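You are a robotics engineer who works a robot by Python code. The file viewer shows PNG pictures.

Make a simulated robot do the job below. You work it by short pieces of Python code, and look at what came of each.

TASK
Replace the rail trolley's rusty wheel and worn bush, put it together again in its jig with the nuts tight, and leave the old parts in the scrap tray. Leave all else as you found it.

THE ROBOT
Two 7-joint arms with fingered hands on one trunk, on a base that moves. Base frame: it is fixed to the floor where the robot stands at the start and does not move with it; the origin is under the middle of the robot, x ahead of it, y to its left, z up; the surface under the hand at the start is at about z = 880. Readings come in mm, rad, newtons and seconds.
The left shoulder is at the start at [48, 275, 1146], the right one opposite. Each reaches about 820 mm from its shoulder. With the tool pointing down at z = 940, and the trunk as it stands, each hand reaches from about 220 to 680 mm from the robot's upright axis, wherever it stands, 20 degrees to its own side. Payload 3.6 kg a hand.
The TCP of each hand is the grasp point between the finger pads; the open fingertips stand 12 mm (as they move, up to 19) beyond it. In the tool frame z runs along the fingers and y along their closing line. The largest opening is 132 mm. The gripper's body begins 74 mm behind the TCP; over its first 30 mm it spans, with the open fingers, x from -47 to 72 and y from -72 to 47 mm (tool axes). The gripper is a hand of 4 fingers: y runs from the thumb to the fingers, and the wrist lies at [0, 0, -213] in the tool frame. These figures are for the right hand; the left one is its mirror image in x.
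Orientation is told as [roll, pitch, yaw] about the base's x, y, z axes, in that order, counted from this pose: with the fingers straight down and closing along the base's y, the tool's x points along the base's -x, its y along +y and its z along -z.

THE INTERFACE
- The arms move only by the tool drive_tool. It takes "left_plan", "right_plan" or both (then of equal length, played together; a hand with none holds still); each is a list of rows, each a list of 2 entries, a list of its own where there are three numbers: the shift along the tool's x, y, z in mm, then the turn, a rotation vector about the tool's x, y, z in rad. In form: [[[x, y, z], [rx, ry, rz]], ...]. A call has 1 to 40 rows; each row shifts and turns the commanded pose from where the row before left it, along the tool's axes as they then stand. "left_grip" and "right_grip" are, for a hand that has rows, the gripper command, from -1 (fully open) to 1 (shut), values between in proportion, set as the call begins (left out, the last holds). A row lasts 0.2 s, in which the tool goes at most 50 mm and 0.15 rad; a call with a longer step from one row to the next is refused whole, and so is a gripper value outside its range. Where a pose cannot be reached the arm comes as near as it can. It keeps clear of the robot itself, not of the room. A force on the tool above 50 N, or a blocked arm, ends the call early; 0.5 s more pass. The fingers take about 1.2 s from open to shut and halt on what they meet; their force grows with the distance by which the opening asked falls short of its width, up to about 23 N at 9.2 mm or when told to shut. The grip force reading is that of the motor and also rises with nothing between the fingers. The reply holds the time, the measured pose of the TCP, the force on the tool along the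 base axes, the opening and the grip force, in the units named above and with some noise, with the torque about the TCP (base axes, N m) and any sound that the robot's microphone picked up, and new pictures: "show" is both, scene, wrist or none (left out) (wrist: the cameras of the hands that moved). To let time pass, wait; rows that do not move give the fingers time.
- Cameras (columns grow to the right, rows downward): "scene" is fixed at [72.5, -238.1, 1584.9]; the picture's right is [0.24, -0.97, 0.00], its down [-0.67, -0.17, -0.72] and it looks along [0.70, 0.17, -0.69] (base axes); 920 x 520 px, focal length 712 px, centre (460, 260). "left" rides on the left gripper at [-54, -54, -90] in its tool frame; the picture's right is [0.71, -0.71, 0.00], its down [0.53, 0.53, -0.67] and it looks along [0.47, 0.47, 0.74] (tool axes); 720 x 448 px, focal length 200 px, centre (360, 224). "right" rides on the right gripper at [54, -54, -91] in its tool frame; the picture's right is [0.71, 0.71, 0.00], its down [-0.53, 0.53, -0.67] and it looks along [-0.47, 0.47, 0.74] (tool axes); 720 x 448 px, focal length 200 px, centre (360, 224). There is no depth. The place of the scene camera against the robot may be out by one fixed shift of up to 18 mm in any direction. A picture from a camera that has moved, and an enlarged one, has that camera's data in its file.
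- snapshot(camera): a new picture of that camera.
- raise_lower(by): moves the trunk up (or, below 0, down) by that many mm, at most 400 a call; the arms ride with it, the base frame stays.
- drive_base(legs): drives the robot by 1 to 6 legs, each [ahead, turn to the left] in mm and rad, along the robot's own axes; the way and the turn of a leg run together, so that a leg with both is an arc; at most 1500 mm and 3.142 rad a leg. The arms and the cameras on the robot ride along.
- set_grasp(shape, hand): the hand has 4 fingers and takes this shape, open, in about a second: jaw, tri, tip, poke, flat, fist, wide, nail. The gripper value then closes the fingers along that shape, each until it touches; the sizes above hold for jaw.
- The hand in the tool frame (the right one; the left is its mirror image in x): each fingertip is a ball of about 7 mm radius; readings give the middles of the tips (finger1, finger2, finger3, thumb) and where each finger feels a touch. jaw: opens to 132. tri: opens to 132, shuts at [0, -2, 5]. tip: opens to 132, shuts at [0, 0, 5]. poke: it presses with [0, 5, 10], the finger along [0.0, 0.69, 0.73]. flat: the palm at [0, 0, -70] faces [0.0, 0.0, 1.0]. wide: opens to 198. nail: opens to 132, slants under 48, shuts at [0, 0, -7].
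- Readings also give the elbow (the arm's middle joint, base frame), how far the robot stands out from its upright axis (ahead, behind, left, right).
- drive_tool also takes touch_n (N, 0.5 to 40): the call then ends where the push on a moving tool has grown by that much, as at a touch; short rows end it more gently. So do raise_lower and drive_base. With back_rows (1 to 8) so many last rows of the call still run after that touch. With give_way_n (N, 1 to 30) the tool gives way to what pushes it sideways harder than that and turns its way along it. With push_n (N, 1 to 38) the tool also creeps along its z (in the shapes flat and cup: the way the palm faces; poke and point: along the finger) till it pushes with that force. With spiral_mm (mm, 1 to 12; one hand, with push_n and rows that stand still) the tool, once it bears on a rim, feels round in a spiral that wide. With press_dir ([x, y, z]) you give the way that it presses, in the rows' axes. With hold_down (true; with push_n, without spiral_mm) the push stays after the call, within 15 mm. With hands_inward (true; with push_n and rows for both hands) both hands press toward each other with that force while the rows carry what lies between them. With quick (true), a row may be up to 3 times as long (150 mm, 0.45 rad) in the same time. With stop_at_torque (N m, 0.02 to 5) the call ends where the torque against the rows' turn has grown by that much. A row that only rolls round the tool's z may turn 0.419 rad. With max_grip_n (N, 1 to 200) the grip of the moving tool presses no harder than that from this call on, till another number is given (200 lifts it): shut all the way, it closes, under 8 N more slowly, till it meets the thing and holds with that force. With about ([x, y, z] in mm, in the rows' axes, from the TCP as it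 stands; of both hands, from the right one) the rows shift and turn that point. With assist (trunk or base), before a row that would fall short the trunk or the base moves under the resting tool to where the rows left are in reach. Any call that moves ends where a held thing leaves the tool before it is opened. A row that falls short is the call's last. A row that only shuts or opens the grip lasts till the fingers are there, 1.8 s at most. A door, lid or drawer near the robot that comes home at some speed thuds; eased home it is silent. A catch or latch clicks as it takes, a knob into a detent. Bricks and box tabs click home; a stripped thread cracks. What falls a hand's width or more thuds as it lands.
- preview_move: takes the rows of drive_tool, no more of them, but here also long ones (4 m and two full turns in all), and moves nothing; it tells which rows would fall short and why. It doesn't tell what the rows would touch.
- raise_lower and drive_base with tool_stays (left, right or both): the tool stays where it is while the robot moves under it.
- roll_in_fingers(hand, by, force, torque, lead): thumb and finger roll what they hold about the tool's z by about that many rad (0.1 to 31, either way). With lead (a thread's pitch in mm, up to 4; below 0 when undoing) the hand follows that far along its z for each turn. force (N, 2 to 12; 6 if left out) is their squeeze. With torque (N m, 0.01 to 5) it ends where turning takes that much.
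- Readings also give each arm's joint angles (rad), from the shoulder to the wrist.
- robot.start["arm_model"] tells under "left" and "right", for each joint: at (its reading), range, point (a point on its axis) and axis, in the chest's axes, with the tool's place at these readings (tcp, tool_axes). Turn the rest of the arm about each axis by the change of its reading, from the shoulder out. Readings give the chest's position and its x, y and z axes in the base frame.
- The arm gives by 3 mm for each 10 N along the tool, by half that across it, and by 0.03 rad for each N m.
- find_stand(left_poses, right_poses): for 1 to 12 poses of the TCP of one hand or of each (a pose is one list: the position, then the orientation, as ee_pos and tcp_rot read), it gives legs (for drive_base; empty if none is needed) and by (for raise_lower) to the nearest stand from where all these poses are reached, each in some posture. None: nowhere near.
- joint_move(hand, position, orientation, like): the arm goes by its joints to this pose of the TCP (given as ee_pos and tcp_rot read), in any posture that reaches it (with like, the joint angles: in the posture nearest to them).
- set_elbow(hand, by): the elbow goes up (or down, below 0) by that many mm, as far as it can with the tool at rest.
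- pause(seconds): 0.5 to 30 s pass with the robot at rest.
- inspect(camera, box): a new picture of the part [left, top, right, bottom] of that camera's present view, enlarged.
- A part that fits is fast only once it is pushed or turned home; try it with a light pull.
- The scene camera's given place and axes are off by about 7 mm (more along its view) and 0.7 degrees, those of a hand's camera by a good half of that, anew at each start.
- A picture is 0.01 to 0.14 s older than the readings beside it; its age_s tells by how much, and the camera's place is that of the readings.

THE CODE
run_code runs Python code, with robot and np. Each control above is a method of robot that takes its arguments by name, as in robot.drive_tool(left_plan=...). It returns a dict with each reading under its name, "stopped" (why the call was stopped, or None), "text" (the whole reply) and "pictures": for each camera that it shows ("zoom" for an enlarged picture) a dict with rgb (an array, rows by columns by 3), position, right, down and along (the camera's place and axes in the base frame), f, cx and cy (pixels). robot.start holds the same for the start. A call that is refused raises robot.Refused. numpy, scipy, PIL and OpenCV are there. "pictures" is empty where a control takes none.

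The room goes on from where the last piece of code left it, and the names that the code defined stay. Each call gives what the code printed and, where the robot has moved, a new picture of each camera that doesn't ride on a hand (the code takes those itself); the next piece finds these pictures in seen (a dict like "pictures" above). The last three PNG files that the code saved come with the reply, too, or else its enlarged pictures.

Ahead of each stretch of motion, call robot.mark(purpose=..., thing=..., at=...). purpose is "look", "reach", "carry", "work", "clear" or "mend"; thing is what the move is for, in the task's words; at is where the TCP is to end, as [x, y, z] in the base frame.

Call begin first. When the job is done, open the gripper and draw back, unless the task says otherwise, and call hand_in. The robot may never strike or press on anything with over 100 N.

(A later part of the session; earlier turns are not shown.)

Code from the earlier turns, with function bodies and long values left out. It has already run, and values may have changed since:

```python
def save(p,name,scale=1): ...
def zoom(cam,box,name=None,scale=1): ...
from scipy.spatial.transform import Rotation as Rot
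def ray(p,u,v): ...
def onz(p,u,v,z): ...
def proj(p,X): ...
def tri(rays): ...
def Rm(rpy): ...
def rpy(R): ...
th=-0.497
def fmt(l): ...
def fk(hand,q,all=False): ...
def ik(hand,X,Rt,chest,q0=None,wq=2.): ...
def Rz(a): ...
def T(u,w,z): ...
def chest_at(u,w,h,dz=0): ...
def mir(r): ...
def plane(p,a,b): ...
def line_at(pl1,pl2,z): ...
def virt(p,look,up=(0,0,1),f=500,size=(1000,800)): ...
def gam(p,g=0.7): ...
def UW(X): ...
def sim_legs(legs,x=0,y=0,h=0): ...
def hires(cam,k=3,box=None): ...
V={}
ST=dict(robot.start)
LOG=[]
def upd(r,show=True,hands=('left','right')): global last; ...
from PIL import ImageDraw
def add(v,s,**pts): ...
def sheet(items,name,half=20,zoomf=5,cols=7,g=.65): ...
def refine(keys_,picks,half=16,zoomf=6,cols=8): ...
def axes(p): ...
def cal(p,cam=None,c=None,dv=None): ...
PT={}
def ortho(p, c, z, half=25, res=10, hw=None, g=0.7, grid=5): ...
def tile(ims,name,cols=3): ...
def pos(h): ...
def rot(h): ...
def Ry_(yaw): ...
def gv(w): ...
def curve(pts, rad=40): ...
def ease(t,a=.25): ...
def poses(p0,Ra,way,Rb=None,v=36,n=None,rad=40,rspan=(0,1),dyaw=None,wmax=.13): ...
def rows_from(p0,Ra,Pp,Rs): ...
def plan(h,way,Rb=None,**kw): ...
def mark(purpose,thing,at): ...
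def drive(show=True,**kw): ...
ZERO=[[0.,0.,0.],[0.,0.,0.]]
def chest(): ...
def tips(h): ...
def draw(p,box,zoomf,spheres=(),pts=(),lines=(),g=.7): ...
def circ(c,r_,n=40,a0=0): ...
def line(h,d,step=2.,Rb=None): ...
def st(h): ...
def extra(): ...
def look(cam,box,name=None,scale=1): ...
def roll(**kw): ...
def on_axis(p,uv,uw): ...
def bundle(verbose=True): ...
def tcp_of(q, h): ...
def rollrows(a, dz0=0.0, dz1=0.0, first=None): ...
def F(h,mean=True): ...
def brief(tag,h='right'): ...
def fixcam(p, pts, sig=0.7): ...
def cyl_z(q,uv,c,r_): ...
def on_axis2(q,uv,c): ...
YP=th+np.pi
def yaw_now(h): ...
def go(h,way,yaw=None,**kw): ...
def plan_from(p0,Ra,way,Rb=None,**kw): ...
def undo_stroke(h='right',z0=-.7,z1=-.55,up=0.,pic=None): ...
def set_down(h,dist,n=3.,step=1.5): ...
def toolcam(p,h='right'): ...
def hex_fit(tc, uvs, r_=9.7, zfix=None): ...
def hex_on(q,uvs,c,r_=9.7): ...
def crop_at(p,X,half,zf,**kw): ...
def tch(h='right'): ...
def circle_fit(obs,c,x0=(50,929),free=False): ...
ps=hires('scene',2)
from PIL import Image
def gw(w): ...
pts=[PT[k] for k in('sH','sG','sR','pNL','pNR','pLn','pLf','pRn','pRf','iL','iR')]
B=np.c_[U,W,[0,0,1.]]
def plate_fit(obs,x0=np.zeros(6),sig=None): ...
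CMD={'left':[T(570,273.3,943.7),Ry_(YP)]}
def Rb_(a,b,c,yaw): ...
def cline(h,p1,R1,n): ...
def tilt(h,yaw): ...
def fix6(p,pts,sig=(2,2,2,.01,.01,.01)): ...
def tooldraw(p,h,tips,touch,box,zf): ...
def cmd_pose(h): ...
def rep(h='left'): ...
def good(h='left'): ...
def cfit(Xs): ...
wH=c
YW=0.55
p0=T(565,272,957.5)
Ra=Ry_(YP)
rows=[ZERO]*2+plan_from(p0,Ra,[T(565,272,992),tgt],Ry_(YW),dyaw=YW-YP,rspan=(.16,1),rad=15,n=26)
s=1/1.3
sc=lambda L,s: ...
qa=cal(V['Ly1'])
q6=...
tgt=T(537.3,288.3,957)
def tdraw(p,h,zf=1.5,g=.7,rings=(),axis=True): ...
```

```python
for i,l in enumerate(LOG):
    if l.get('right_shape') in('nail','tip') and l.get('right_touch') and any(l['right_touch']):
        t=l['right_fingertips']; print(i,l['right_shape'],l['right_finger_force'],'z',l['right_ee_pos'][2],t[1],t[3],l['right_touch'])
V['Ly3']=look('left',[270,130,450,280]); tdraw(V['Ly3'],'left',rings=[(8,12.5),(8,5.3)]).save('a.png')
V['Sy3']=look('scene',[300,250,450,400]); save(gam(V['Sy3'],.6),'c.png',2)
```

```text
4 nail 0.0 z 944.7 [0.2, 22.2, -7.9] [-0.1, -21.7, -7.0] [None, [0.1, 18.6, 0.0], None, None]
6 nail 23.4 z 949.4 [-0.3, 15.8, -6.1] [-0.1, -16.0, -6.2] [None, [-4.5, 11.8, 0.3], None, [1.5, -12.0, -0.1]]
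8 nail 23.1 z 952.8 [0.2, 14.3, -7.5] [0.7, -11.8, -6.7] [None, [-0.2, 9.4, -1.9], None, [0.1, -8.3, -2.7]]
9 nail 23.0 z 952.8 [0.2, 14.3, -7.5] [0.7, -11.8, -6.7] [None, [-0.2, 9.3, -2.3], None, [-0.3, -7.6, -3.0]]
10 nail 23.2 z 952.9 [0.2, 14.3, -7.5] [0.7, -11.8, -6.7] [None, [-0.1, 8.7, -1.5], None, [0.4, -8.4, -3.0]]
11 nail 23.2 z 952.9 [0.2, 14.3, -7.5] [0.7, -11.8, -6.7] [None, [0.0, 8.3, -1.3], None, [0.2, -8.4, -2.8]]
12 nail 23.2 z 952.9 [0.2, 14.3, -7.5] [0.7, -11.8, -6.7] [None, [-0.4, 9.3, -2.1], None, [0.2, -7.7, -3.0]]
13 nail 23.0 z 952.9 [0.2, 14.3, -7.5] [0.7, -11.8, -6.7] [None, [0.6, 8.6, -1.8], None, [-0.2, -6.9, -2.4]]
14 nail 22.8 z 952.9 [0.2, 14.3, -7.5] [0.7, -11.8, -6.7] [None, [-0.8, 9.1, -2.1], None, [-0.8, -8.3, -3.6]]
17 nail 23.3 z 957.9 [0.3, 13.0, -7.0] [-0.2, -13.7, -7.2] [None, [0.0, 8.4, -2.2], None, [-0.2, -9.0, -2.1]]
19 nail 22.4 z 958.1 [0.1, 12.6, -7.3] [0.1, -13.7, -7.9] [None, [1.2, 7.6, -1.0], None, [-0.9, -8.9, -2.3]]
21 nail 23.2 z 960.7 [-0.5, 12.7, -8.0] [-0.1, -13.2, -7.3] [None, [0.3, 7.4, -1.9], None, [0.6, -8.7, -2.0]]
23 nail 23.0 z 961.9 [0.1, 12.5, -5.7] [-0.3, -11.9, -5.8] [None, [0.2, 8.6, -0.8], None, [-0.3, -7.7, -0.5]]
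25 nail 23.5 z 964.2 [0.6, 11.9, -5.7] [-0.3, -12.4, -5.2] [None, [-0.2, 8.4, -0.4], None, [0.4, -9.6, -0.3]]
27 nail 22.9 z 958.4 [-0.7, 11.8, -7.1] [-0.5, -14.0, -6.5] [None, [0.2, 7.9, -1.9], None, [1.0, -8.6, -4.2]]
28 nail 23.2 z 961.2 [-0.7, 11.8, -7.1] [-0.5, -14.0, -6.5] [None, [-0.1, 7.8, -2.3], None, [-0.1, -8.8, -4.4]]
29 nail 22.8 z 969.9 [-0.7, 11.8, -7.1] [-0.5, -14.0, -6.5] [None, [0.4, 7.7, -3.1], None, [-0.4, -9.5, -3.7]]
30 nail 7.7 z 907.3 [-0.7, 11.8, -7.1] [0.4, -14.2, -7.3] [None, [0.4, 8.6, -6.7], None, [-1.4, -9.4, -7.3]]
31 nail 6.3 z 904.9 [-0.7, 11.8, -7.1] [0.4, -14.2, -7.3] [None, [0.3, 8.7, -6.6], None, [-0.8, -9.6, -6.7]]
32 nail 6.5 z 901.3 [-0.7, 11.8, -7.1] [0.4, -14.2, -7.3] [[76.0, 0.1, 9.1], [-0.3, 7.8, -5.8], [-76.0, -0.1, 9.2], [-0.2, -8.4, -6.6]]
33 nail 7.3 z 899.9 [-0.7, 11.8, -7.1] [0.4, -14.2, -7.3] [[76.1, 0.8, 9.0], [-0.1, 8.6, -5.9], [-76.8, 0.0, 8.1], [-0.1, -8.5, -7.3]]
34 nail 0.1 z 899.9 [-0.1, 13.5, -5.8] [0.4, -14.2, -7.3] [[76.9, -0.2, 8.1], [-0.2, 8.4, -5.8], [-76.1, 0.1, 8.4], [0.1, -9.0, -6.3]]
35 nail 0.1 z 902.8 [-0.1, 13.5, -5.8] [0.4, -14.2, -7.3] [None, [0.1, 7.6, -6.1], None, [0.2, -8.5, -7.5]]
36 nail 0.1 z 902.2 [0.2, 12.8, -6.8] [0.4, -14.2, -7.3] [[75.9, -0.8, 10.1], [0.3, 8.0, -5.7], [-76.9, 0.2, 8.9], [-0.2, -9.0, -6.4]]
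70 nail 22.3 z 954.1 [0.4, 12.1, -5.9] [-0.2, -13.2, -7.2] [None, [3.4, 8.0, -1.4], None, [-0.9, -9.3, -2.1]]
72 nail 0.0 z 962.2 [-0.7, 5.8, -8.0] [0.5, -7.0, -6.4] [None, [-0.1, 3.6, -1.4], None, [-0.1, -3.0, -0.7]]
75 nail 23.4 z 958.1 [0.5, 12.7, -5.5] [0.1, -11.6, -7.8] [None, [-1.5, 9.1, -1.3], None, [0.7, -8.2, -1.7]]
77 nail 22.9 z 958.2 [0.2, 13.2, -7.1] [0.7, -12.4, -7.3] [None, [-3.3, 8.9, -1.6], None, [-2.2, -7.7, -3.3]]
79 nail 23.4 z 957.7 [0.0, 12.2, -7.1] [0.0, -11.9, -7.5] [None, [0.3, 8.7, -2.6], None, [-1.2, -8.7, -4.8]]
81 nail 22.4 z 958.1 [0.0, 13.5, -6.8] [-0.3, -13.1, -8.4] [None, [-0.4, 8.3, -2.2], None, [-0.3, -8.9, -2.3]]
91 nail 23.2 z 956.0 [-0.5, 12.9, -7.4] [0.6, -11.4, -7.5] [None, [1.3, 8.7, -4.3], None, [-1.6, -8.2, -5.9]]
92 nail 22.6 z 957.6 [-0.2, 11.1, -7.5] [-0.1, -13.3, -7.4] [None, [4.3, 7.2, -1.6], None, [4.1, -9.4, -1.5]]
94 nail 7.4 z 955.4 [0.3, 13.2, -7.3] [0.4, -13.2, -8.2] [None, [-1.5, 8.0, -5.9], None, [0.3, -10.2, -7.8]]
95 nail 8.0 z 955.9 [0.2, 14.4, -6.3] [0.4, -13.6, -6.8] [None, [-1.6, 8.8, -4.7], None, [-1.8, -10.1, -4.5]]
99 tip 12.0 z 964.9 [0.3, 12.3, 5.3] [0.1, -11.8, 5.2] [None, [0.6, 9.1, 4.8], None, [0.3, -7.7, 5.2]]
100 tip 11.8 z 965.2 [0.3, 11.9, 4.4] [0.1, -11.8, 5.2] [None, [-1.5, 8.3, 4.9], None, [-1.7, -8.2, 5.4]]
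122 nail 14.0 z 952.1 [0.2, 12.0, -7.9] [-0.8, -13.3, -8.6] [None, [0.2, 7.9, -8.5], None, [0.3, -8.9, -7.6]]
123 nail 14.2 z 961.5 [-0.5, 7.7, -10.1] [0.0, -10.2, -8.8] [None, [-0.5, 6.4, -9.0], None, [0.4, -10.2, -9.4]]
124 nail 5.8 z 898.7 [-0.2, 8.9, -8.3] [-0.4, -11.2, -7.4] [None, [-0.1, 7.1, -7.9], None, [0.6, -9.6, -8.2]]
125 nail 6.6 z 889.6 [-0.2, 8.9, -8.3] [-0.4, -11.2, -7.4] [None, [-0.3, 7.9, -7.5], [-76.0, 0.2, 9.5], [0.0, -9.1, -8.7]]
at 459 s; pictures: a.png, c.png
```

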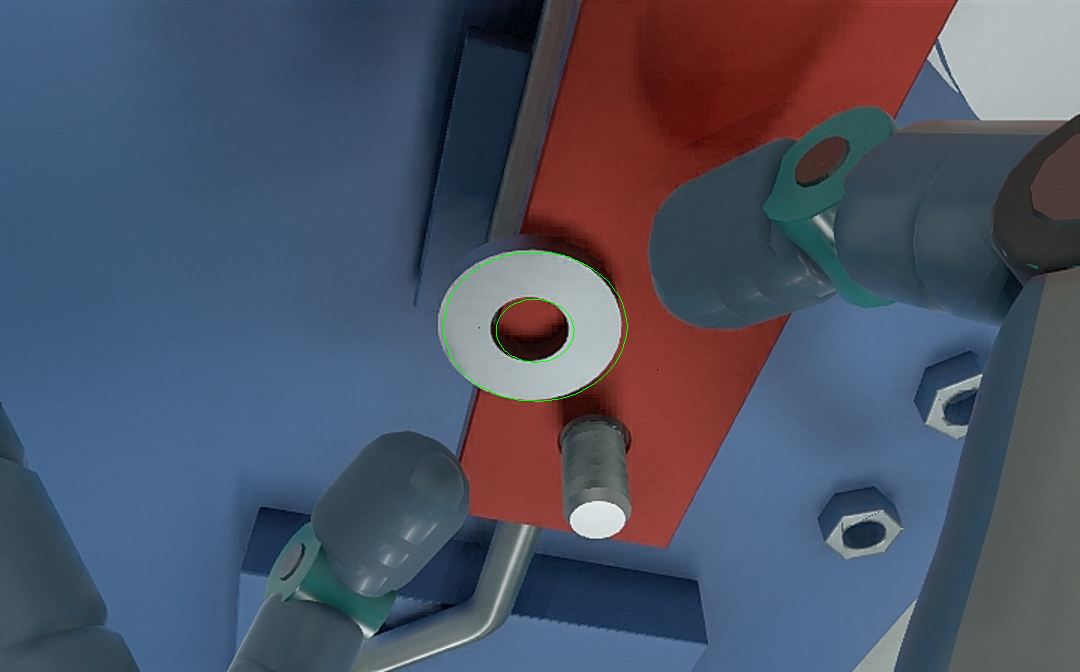

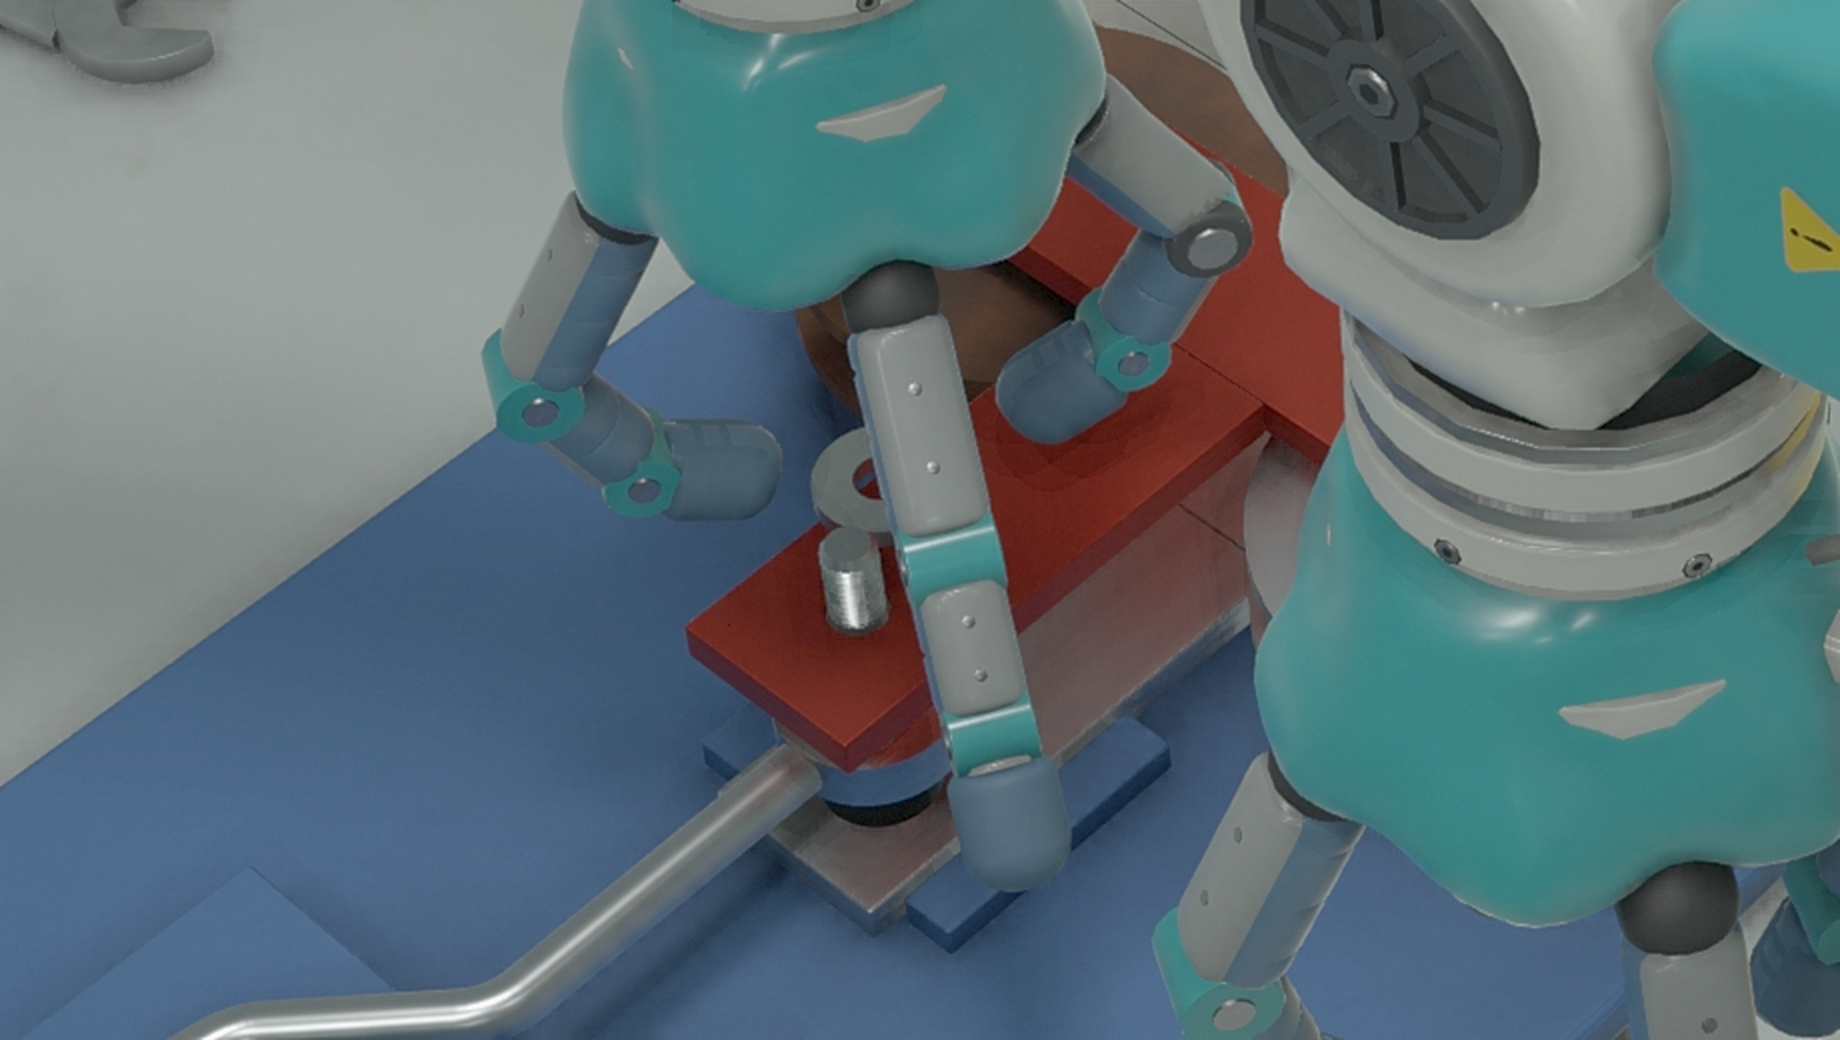

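```python
d=T(0,.3,-7)
drive(False,left_plan=cline('left',CMD['left'][0]+d,Ry_(YW),2))
drive(False,left_plan=[ZERO]*3,push_n=3); rep()
drive(False,left_plan=[ZERO]*4,left_grip=gv(13),max_grip_n=5,push_n=3); rep()
V['Ly4']=look('left',[270,130,450,280]); tdraw(V['Ly4'],'left',rings=[(-3,12.5),(-3,5.3)]).save('a.png')
V['Sy4']=look('scene',[300,250,450,400]); save(gam(V['Sy4'],.6),'c.png',2)
```

```text
left uwz [536.32 288.52 946.9 ] rpy [ -2.   0. 545.] F [ 0.69 -0.65  0.5 ] M [-0.01  0.   -0.02] w 35.2 gf 0.1 t 461.3 stop None
   [[-96.4, -0.1, -9.7], [0.4, 24.1, -6.2], [92.8, 0.4, -6.3], [0.2, -24.6, -6.8]] None [-0.05 -0.24  0.25]
left uwz [536.73 288.4  946.7 ] rpy [ -4.   0. 545.] F [ 0.43 -0.79  2.  ] M [-0.02 -0.02 -0.03] w 20.4 gf 4.5 t 463.6 stop None
   [[-79.7, -0.5, 1.6], [-0.2, 15.4, -6.6], [83.5, -0.2, 0.2], [-0.1, -17.4, -7.0]] [None, [1.5, 11.3, -3.1], None, [-2.3, -13.0, -1.9]] [ 0.06 -0.    2.81]
at 464 s; pictures: scene, a.png, c.png
```

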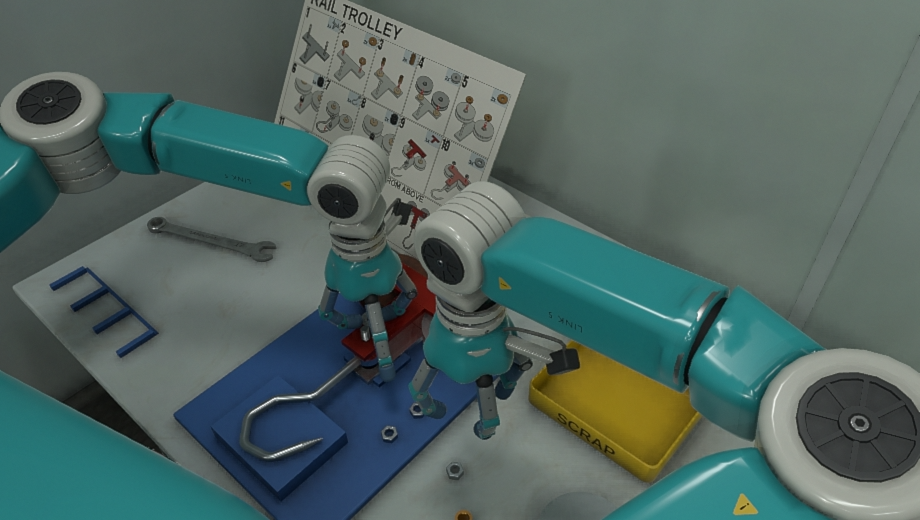

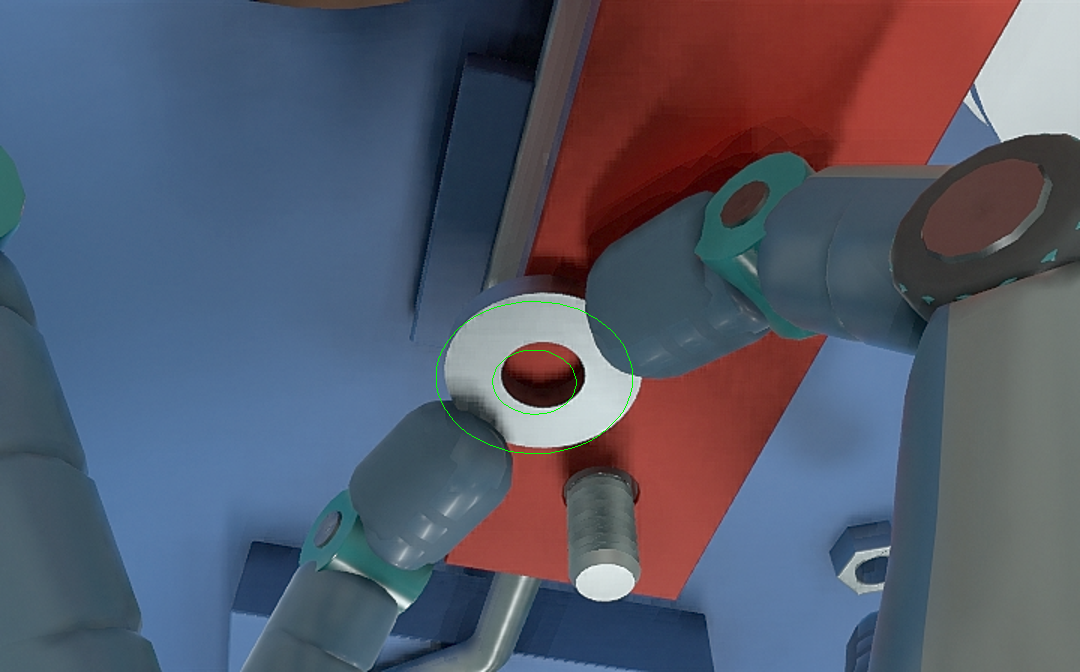

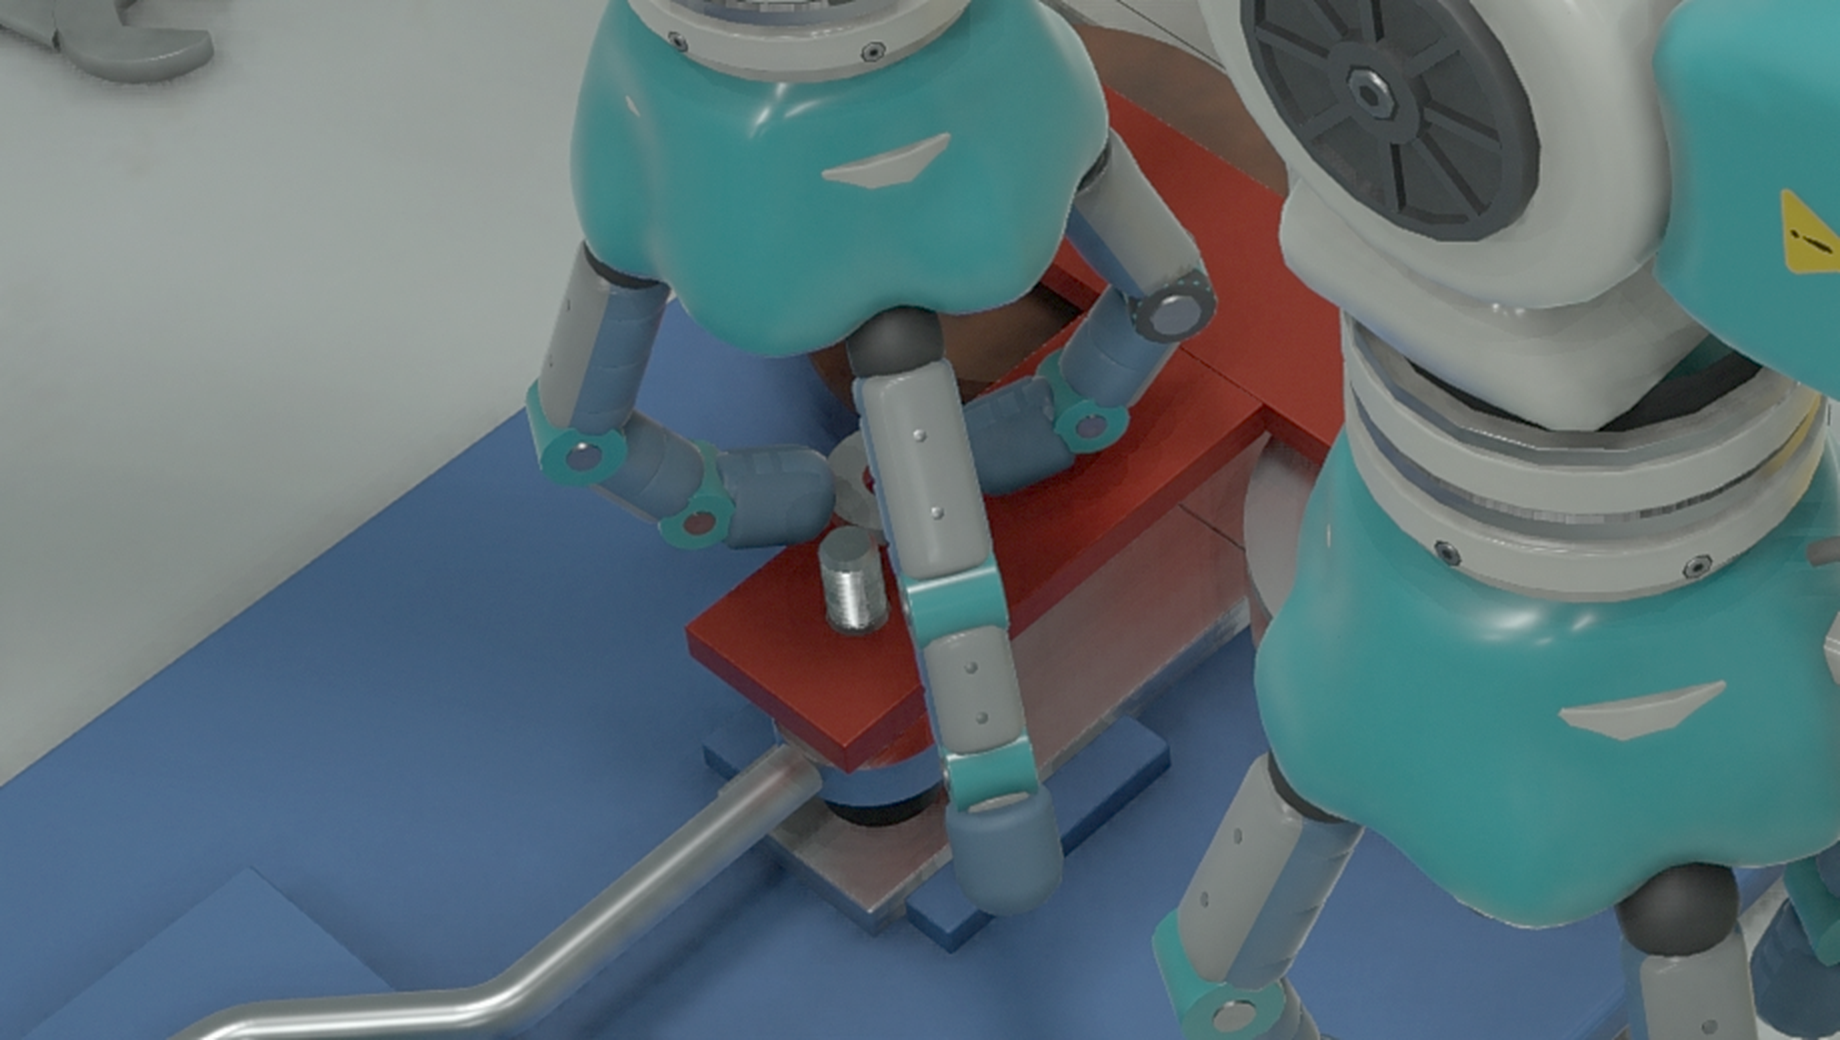

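```python
mark('carry','washer from the hook stud',T(470,465,890))
drive(False,left_plan=[[[0,0,-4],[0,0,0]],[[0,0,-8],[0,0,0]],[[0,0,-8],[0,0,0]],[[0,0,-8],[0,0,0]]]); rep()
V['Ly5']=look('left',[270,130,450,280]); tdraw(V['Ly5'],'left',rings=[(-3,12.5),(-3,5.3)]).save('a.png')
```

```text
left uwz [537.62 288.65 974.3 ] rpy [ -4.   0. 545.] F [ 0.36 -0.03  0.6 ] M [ 0.    0.04 -0.06] w 18.6 gf 5.1 t 464.8 stop None
   [[-78.7, -0.4, 3.3], [-0.2, 15.4, -6.6], [80.1, 0.1, 2.5], [-0.1, -17.4, -7.0]] [None, [2.4, 11.9, -1.1], None, [-3.2, -12.9, -0.9]] [ 0.36 -0.03  0.6 ]
at 465 s; pictures: scene, a.png
```

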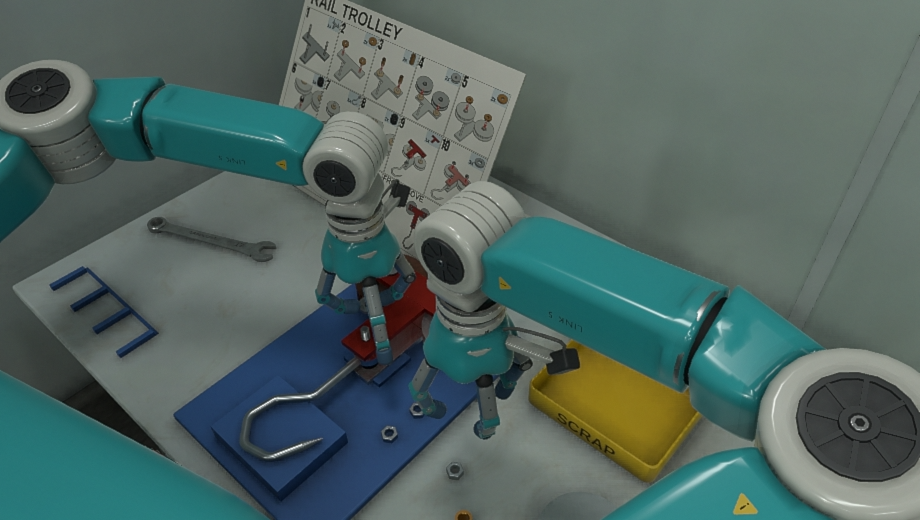

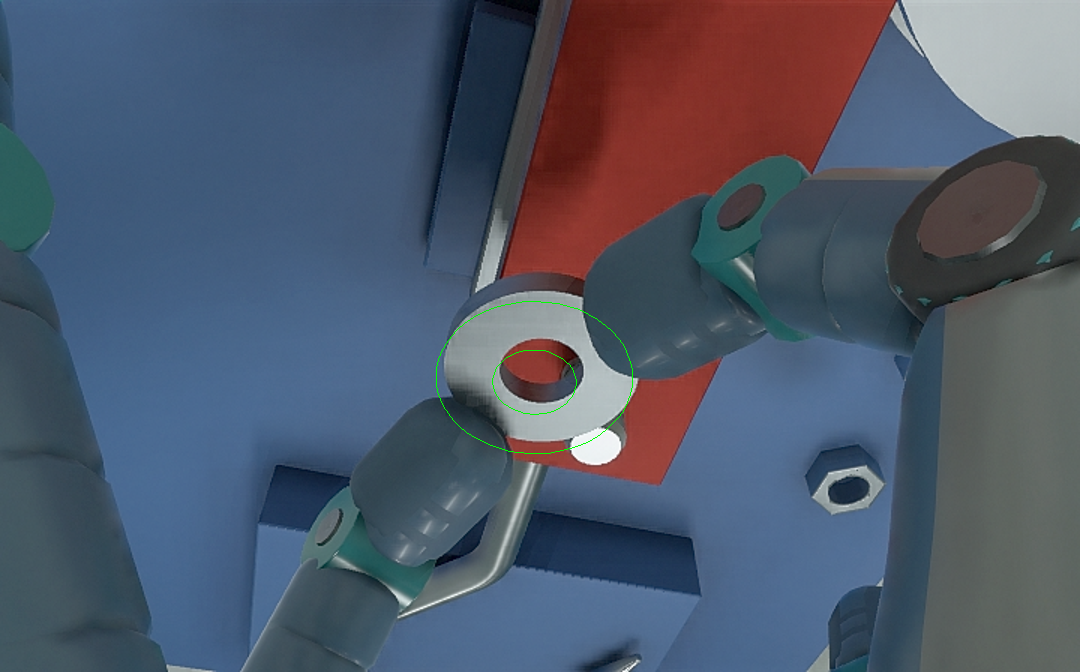

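```python
qs=cal(ps)
for n_,uv in(('ring',(313,455)),('open',(530,500)),('jaw',(552,487)),('jaw2',(545,518)),('rack',(316,665))): print(n_,UW(onz(qs,*uv,884)))
YN=th
SP=[T(445,455,0),T(490,490,0),T(535,455,0)]
rows=go('left',[T(520,350,985),T(445,455,960),T(445,455,895)],YN,rspan=(0,.75))
print(len(rows),robot.preview_move(left_plan=rows)['text'])
```

```text
ring [485.54 716.93 884.  ]
open [563.38 551.05 884.  ]
jaw [582.8  550.27 884.  ]
jaw2 [558.77 527.24 884.  ]
rack [373.79 527.57 884.  ]
15 every row is in reach
left fingertips at the last pose, as now bent (base frame): [[678.0, 150.0, 892.0], [616.0, 202.0, 902.0], [538.0, 226.0, 893.0], [600.0, 173.0, 902.0]]
at 465 s; pictures: scene
```

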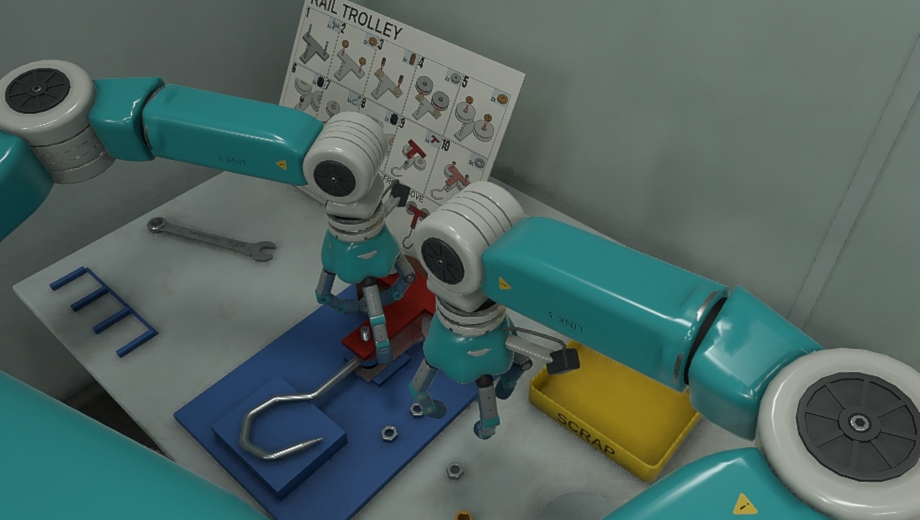

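```python
SP=[T(520,452,0),T(475,452,0),T(497,506,0)]
Z=np.array([0,0,1.])
def park(h,spot,way,yaw,name):
    mark('carry',name,spot+Z*890)
    drive(False,**{h+'_plan':go(h,way+[spot+Z*935,spot+Z*893.5],yaw,rspan=(0,.7),v=30)}); rep(h)
    if len(tch(h))<2: return False
    set_down(h,6,2.5); rep(h)
    return True
ok=park('left',SP[0],[T(535,330,985),T(522,440,975)],YN,'washer from the hook stud')
print(UW(np.array(ST['left_elbow'])))
if ok:
    mark('clear','washer from the hook stud',SP[0]+Z*900)
    drive(False,left_plan=[ZERO]*3,left_grip=gv(34)); rep()
V['Lz1']=look('left',[270,130,450,280]); tdraw(V['Lz1'],'left',rings=[(5,12.5),(5,5.3)]).save('a.png')
```

```text
left uwz [519.75 452.68 892.9 ] rpy [   3.    0. -495.] F [-0.14  0.26  0.  ] M [-0.    0.02  0.03] w 13.1 gf 5.6 t 468.9 stop stopped in row 16 (left hand): the held thing left the tool; the commanded pose is now the measured one
   [[-90.3, -0.2, -4.9], [-0.1, 9.8, -9.0], [90.0, -0.6, -4.6], [0.3, -11.7, -7.9]] None [-0.14  0.26  0.  ]
[ 316.77  656.79 1151.7 ]
at 469 s; pictures: scene, a.png
```

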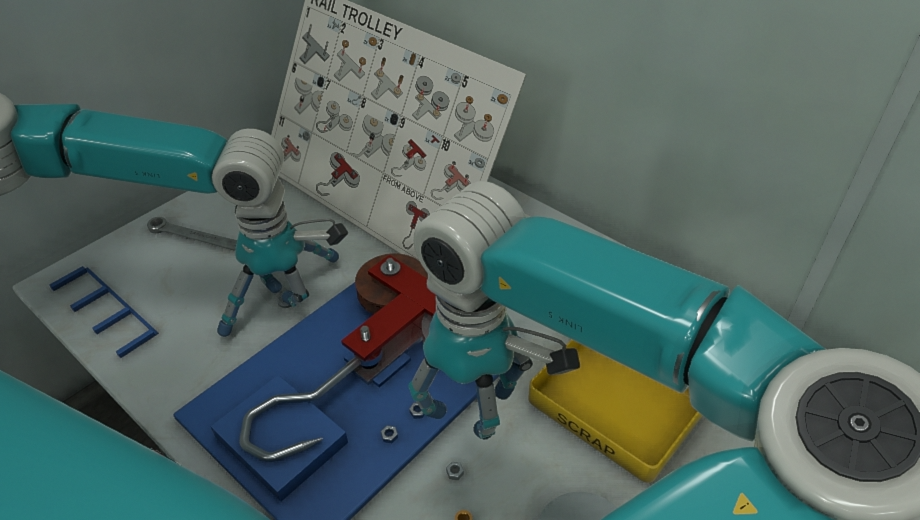

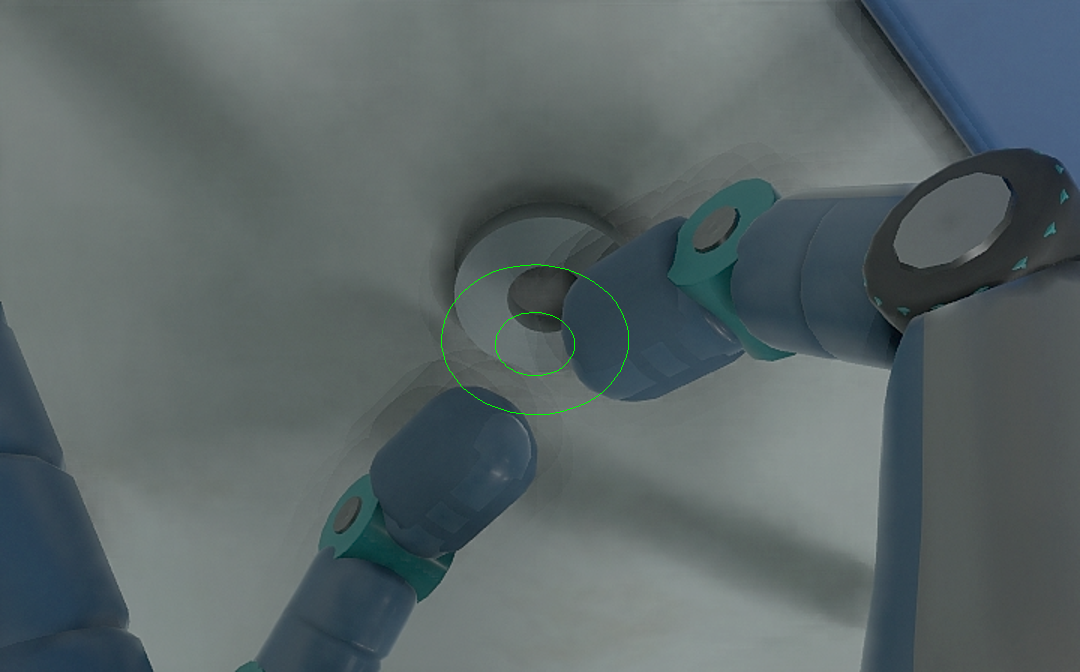

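```python
qa=cal(V['Lz1']); qa['raw']=1
s=1/1.5
c,r_,res=cfit(np.array([onz(qa,a*s,b*s,884.7) for a,b in[(455,292),(462,258),(500,224),(545,216),(590,227),(466,330),(490,354)]])); print('parked washer',UW(c),r_,res); wH=c
TH=.135
RP=Rb_(0,TH,0,YN)
PP=T(574.5,273,945.2)
mark('reach','red side plate of the trolley',PP)
rows=plan('left',[T(520,452,985),T(560,330,1000),T(574.5,273,990)],RP,rspan=(.3,1),rad=60)
print(robot.preview_move(left_plan=rows)['text'])
drive(False,left_plan=rows,max_grip_n=200); rep()
upd(robot.set_grasp(shape='tip',hand='left'),False); rep(); print(ST['left_joint angles'])
V['Lt0']=hires('left',4,(200,40,560,330))
draw(V['Lt0'],(0,0,1440,1160),1,pts=pts).save('a.png')
```

```text
parked washer [523.07 446.83 884.7 ] 11.806897990424615 [-0.23  0.08  0.18 -0.01 -0.1  -0.06  0.14]
every row is in reach
left fingertips at the last pose, as now bent (base frame): [[715.0, -78.0, 983.0], [641.0, -26.0, 999.0], [557.0, 8.0, 1007.0], [630.0, -46.0, 998.0]]
left uwz [573.79 271.87 988.8 ] rpy [   4.  137. -493.] F [ 0.41 -0.34 -0.2 ] M [0.02 0.01 0.01] w 12.2 gf 0.1 t 471.4 stop None
   [[-96.4, -0.1, -9.2], [-0.7, 13.3, -7.6], [96.4, 0.4, -10.0], [0.3, -13.6, -7.1]] None [ 0.41 -0.34 -0.2 ]
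left uwz [573.74 272.18 989.  ] rpy [   2.  135. -493.] F [ 0.1 -0.4 -0.1] M [-0.01  0.05 -0.02] w 122.1 gf 0.0 t 472.3 stop None
   [[-96.4, -0.1, -9.2], [0.3, 69.5, 5.9], [96.4, 0.4, -10.0], [-0.9, -67.0, 5.7]] None [ 0.1 -0.4 -0.1]
[1.81, 0.192, -1.335, 0.894, -1.3, 1.695, -0.757]
at 473 s; pictures: scene, a.png
```

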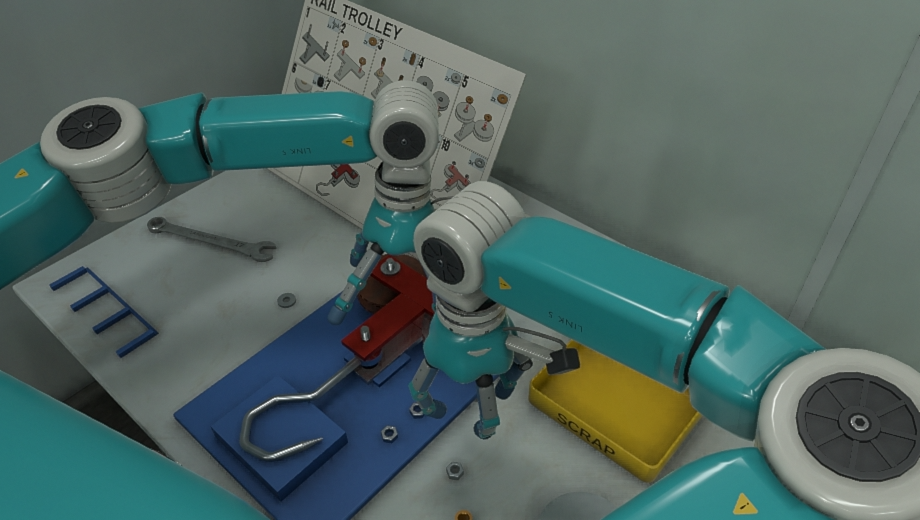

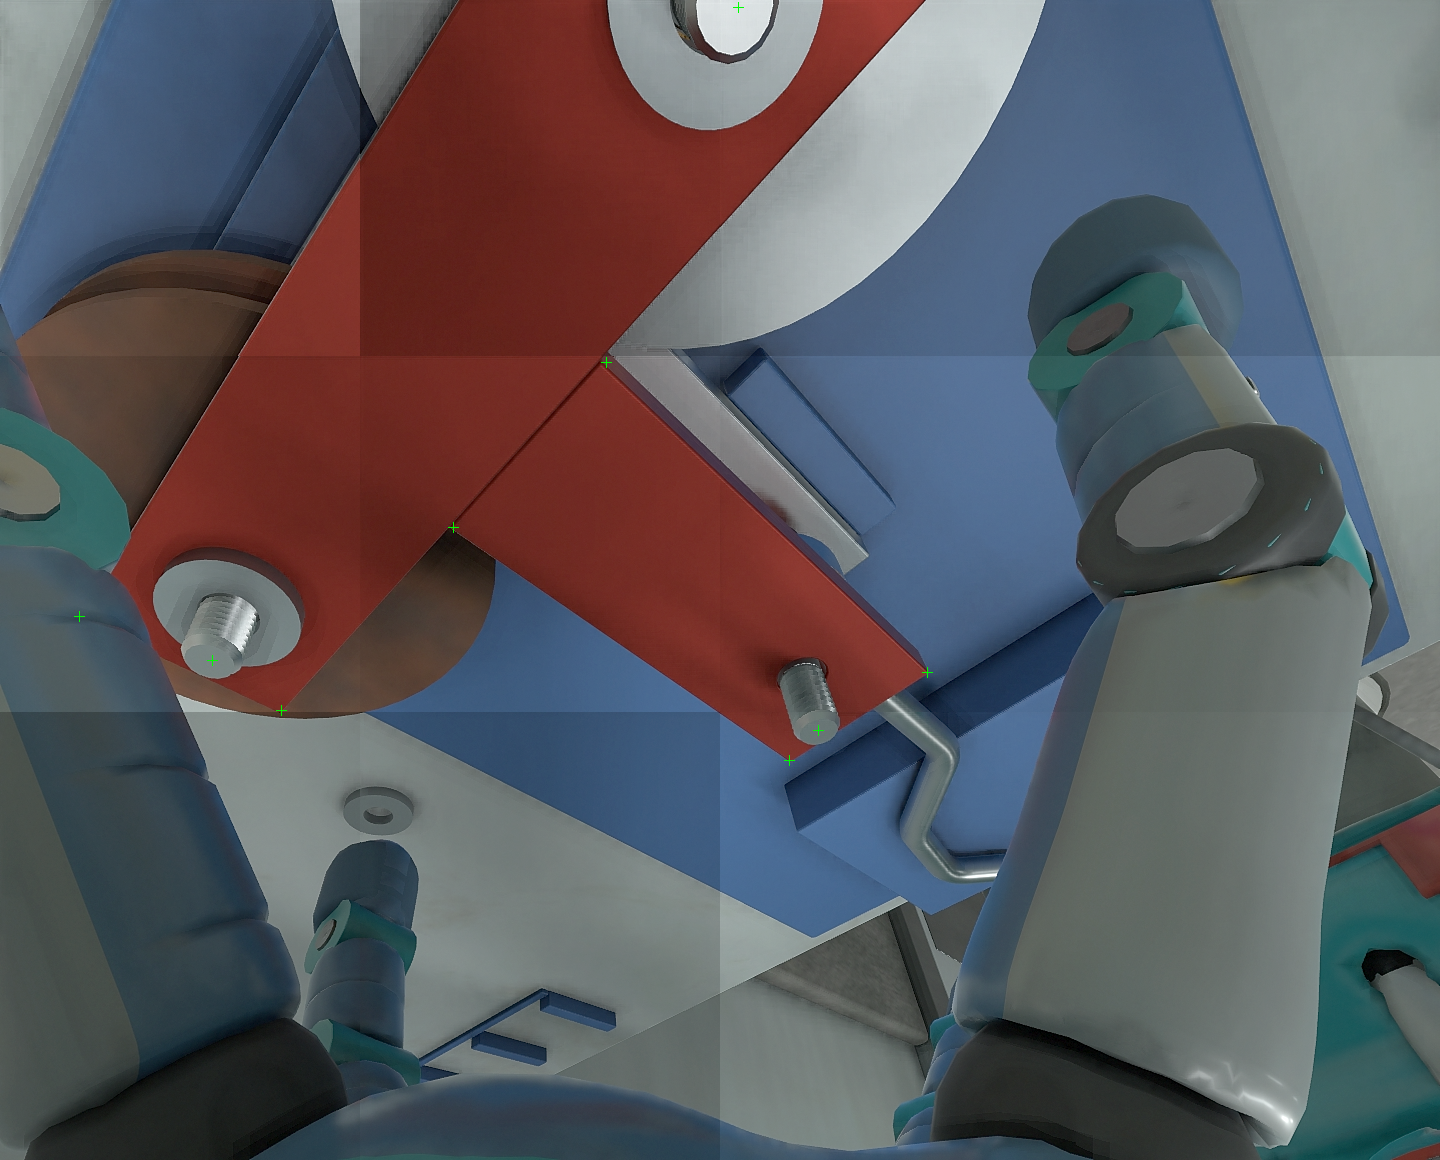

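```python
q6=fix6(V['Lt0'],[(PT['sH'],(818,727)),(PT['sR'],(212,659)),(PT['sG'],(731,4)),(PT['pNL'],(788,759)),(PT['pNR'],(924,671)),(PT['iL'],(454,527)),(PT['iR'],(603,362)),(PT['pLn'],(281,710))])
pc,Rc=tcp_of(q6,'left'); print('tcp rel. trolley',UW(pc),B.T@Rot.from_matrix(Rc@Ry_(YN).T).as_rotvec()*1000,q6['res'])
CMD['left']=[T(574.5,273,990),RP]
PP=T(574.5,273.3,945.3)
rows=plan_from(*CMD['left'],[PP],RP,n=7)+[ZERO]; CMD['left']=[PP,RP]
drive(False,left_plan=rows,left_grip=gv(54)); rep(); print(tilt('left',YN)*1000)
V['Lt1']=hires('left',4,(200,40,560,330))
draw(V['Lt1'],(0,0,1440,1160),1,pts=pts).save('a.png')
V['St1']=look('scene',[310,250,450,390]); draw(V['St1'],(0,0,V['St1']['rgb'].shape[1],V['St1']['rgb'].shape[0]),2,pts=pts,g=.6).save('c.png')
```

```text
tcp rel. trolley [573.9  272.91 989.37] [ -4.87 133.3   -0.57] [-0.32  0.15  0.03  0.02  0.11  0.31  0.09  0.06  0.3  -0.18 -0.41 -0.29  0.1  -0.31  0.05  0.17]
left uwz [573.49 273.07 945.  ] rpy [   4.  137. -493.] F [-0.41  0.12 -0.2 ] M [ 0.01 -0.04 -0.02] w 51.5 gf 0.0 t 474.7 stop None
   [[-94.9, -0.1, -8.2], [0.1, 29.6, 4.7], [92.7, -0.3, -6.4], [0.1, -30.6, 3.8]] None [-0.41  0.12 -0.2 ]
[  3.72 137.01   3.72]
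at 475 s; pictures: scene, a.png, c.png
```

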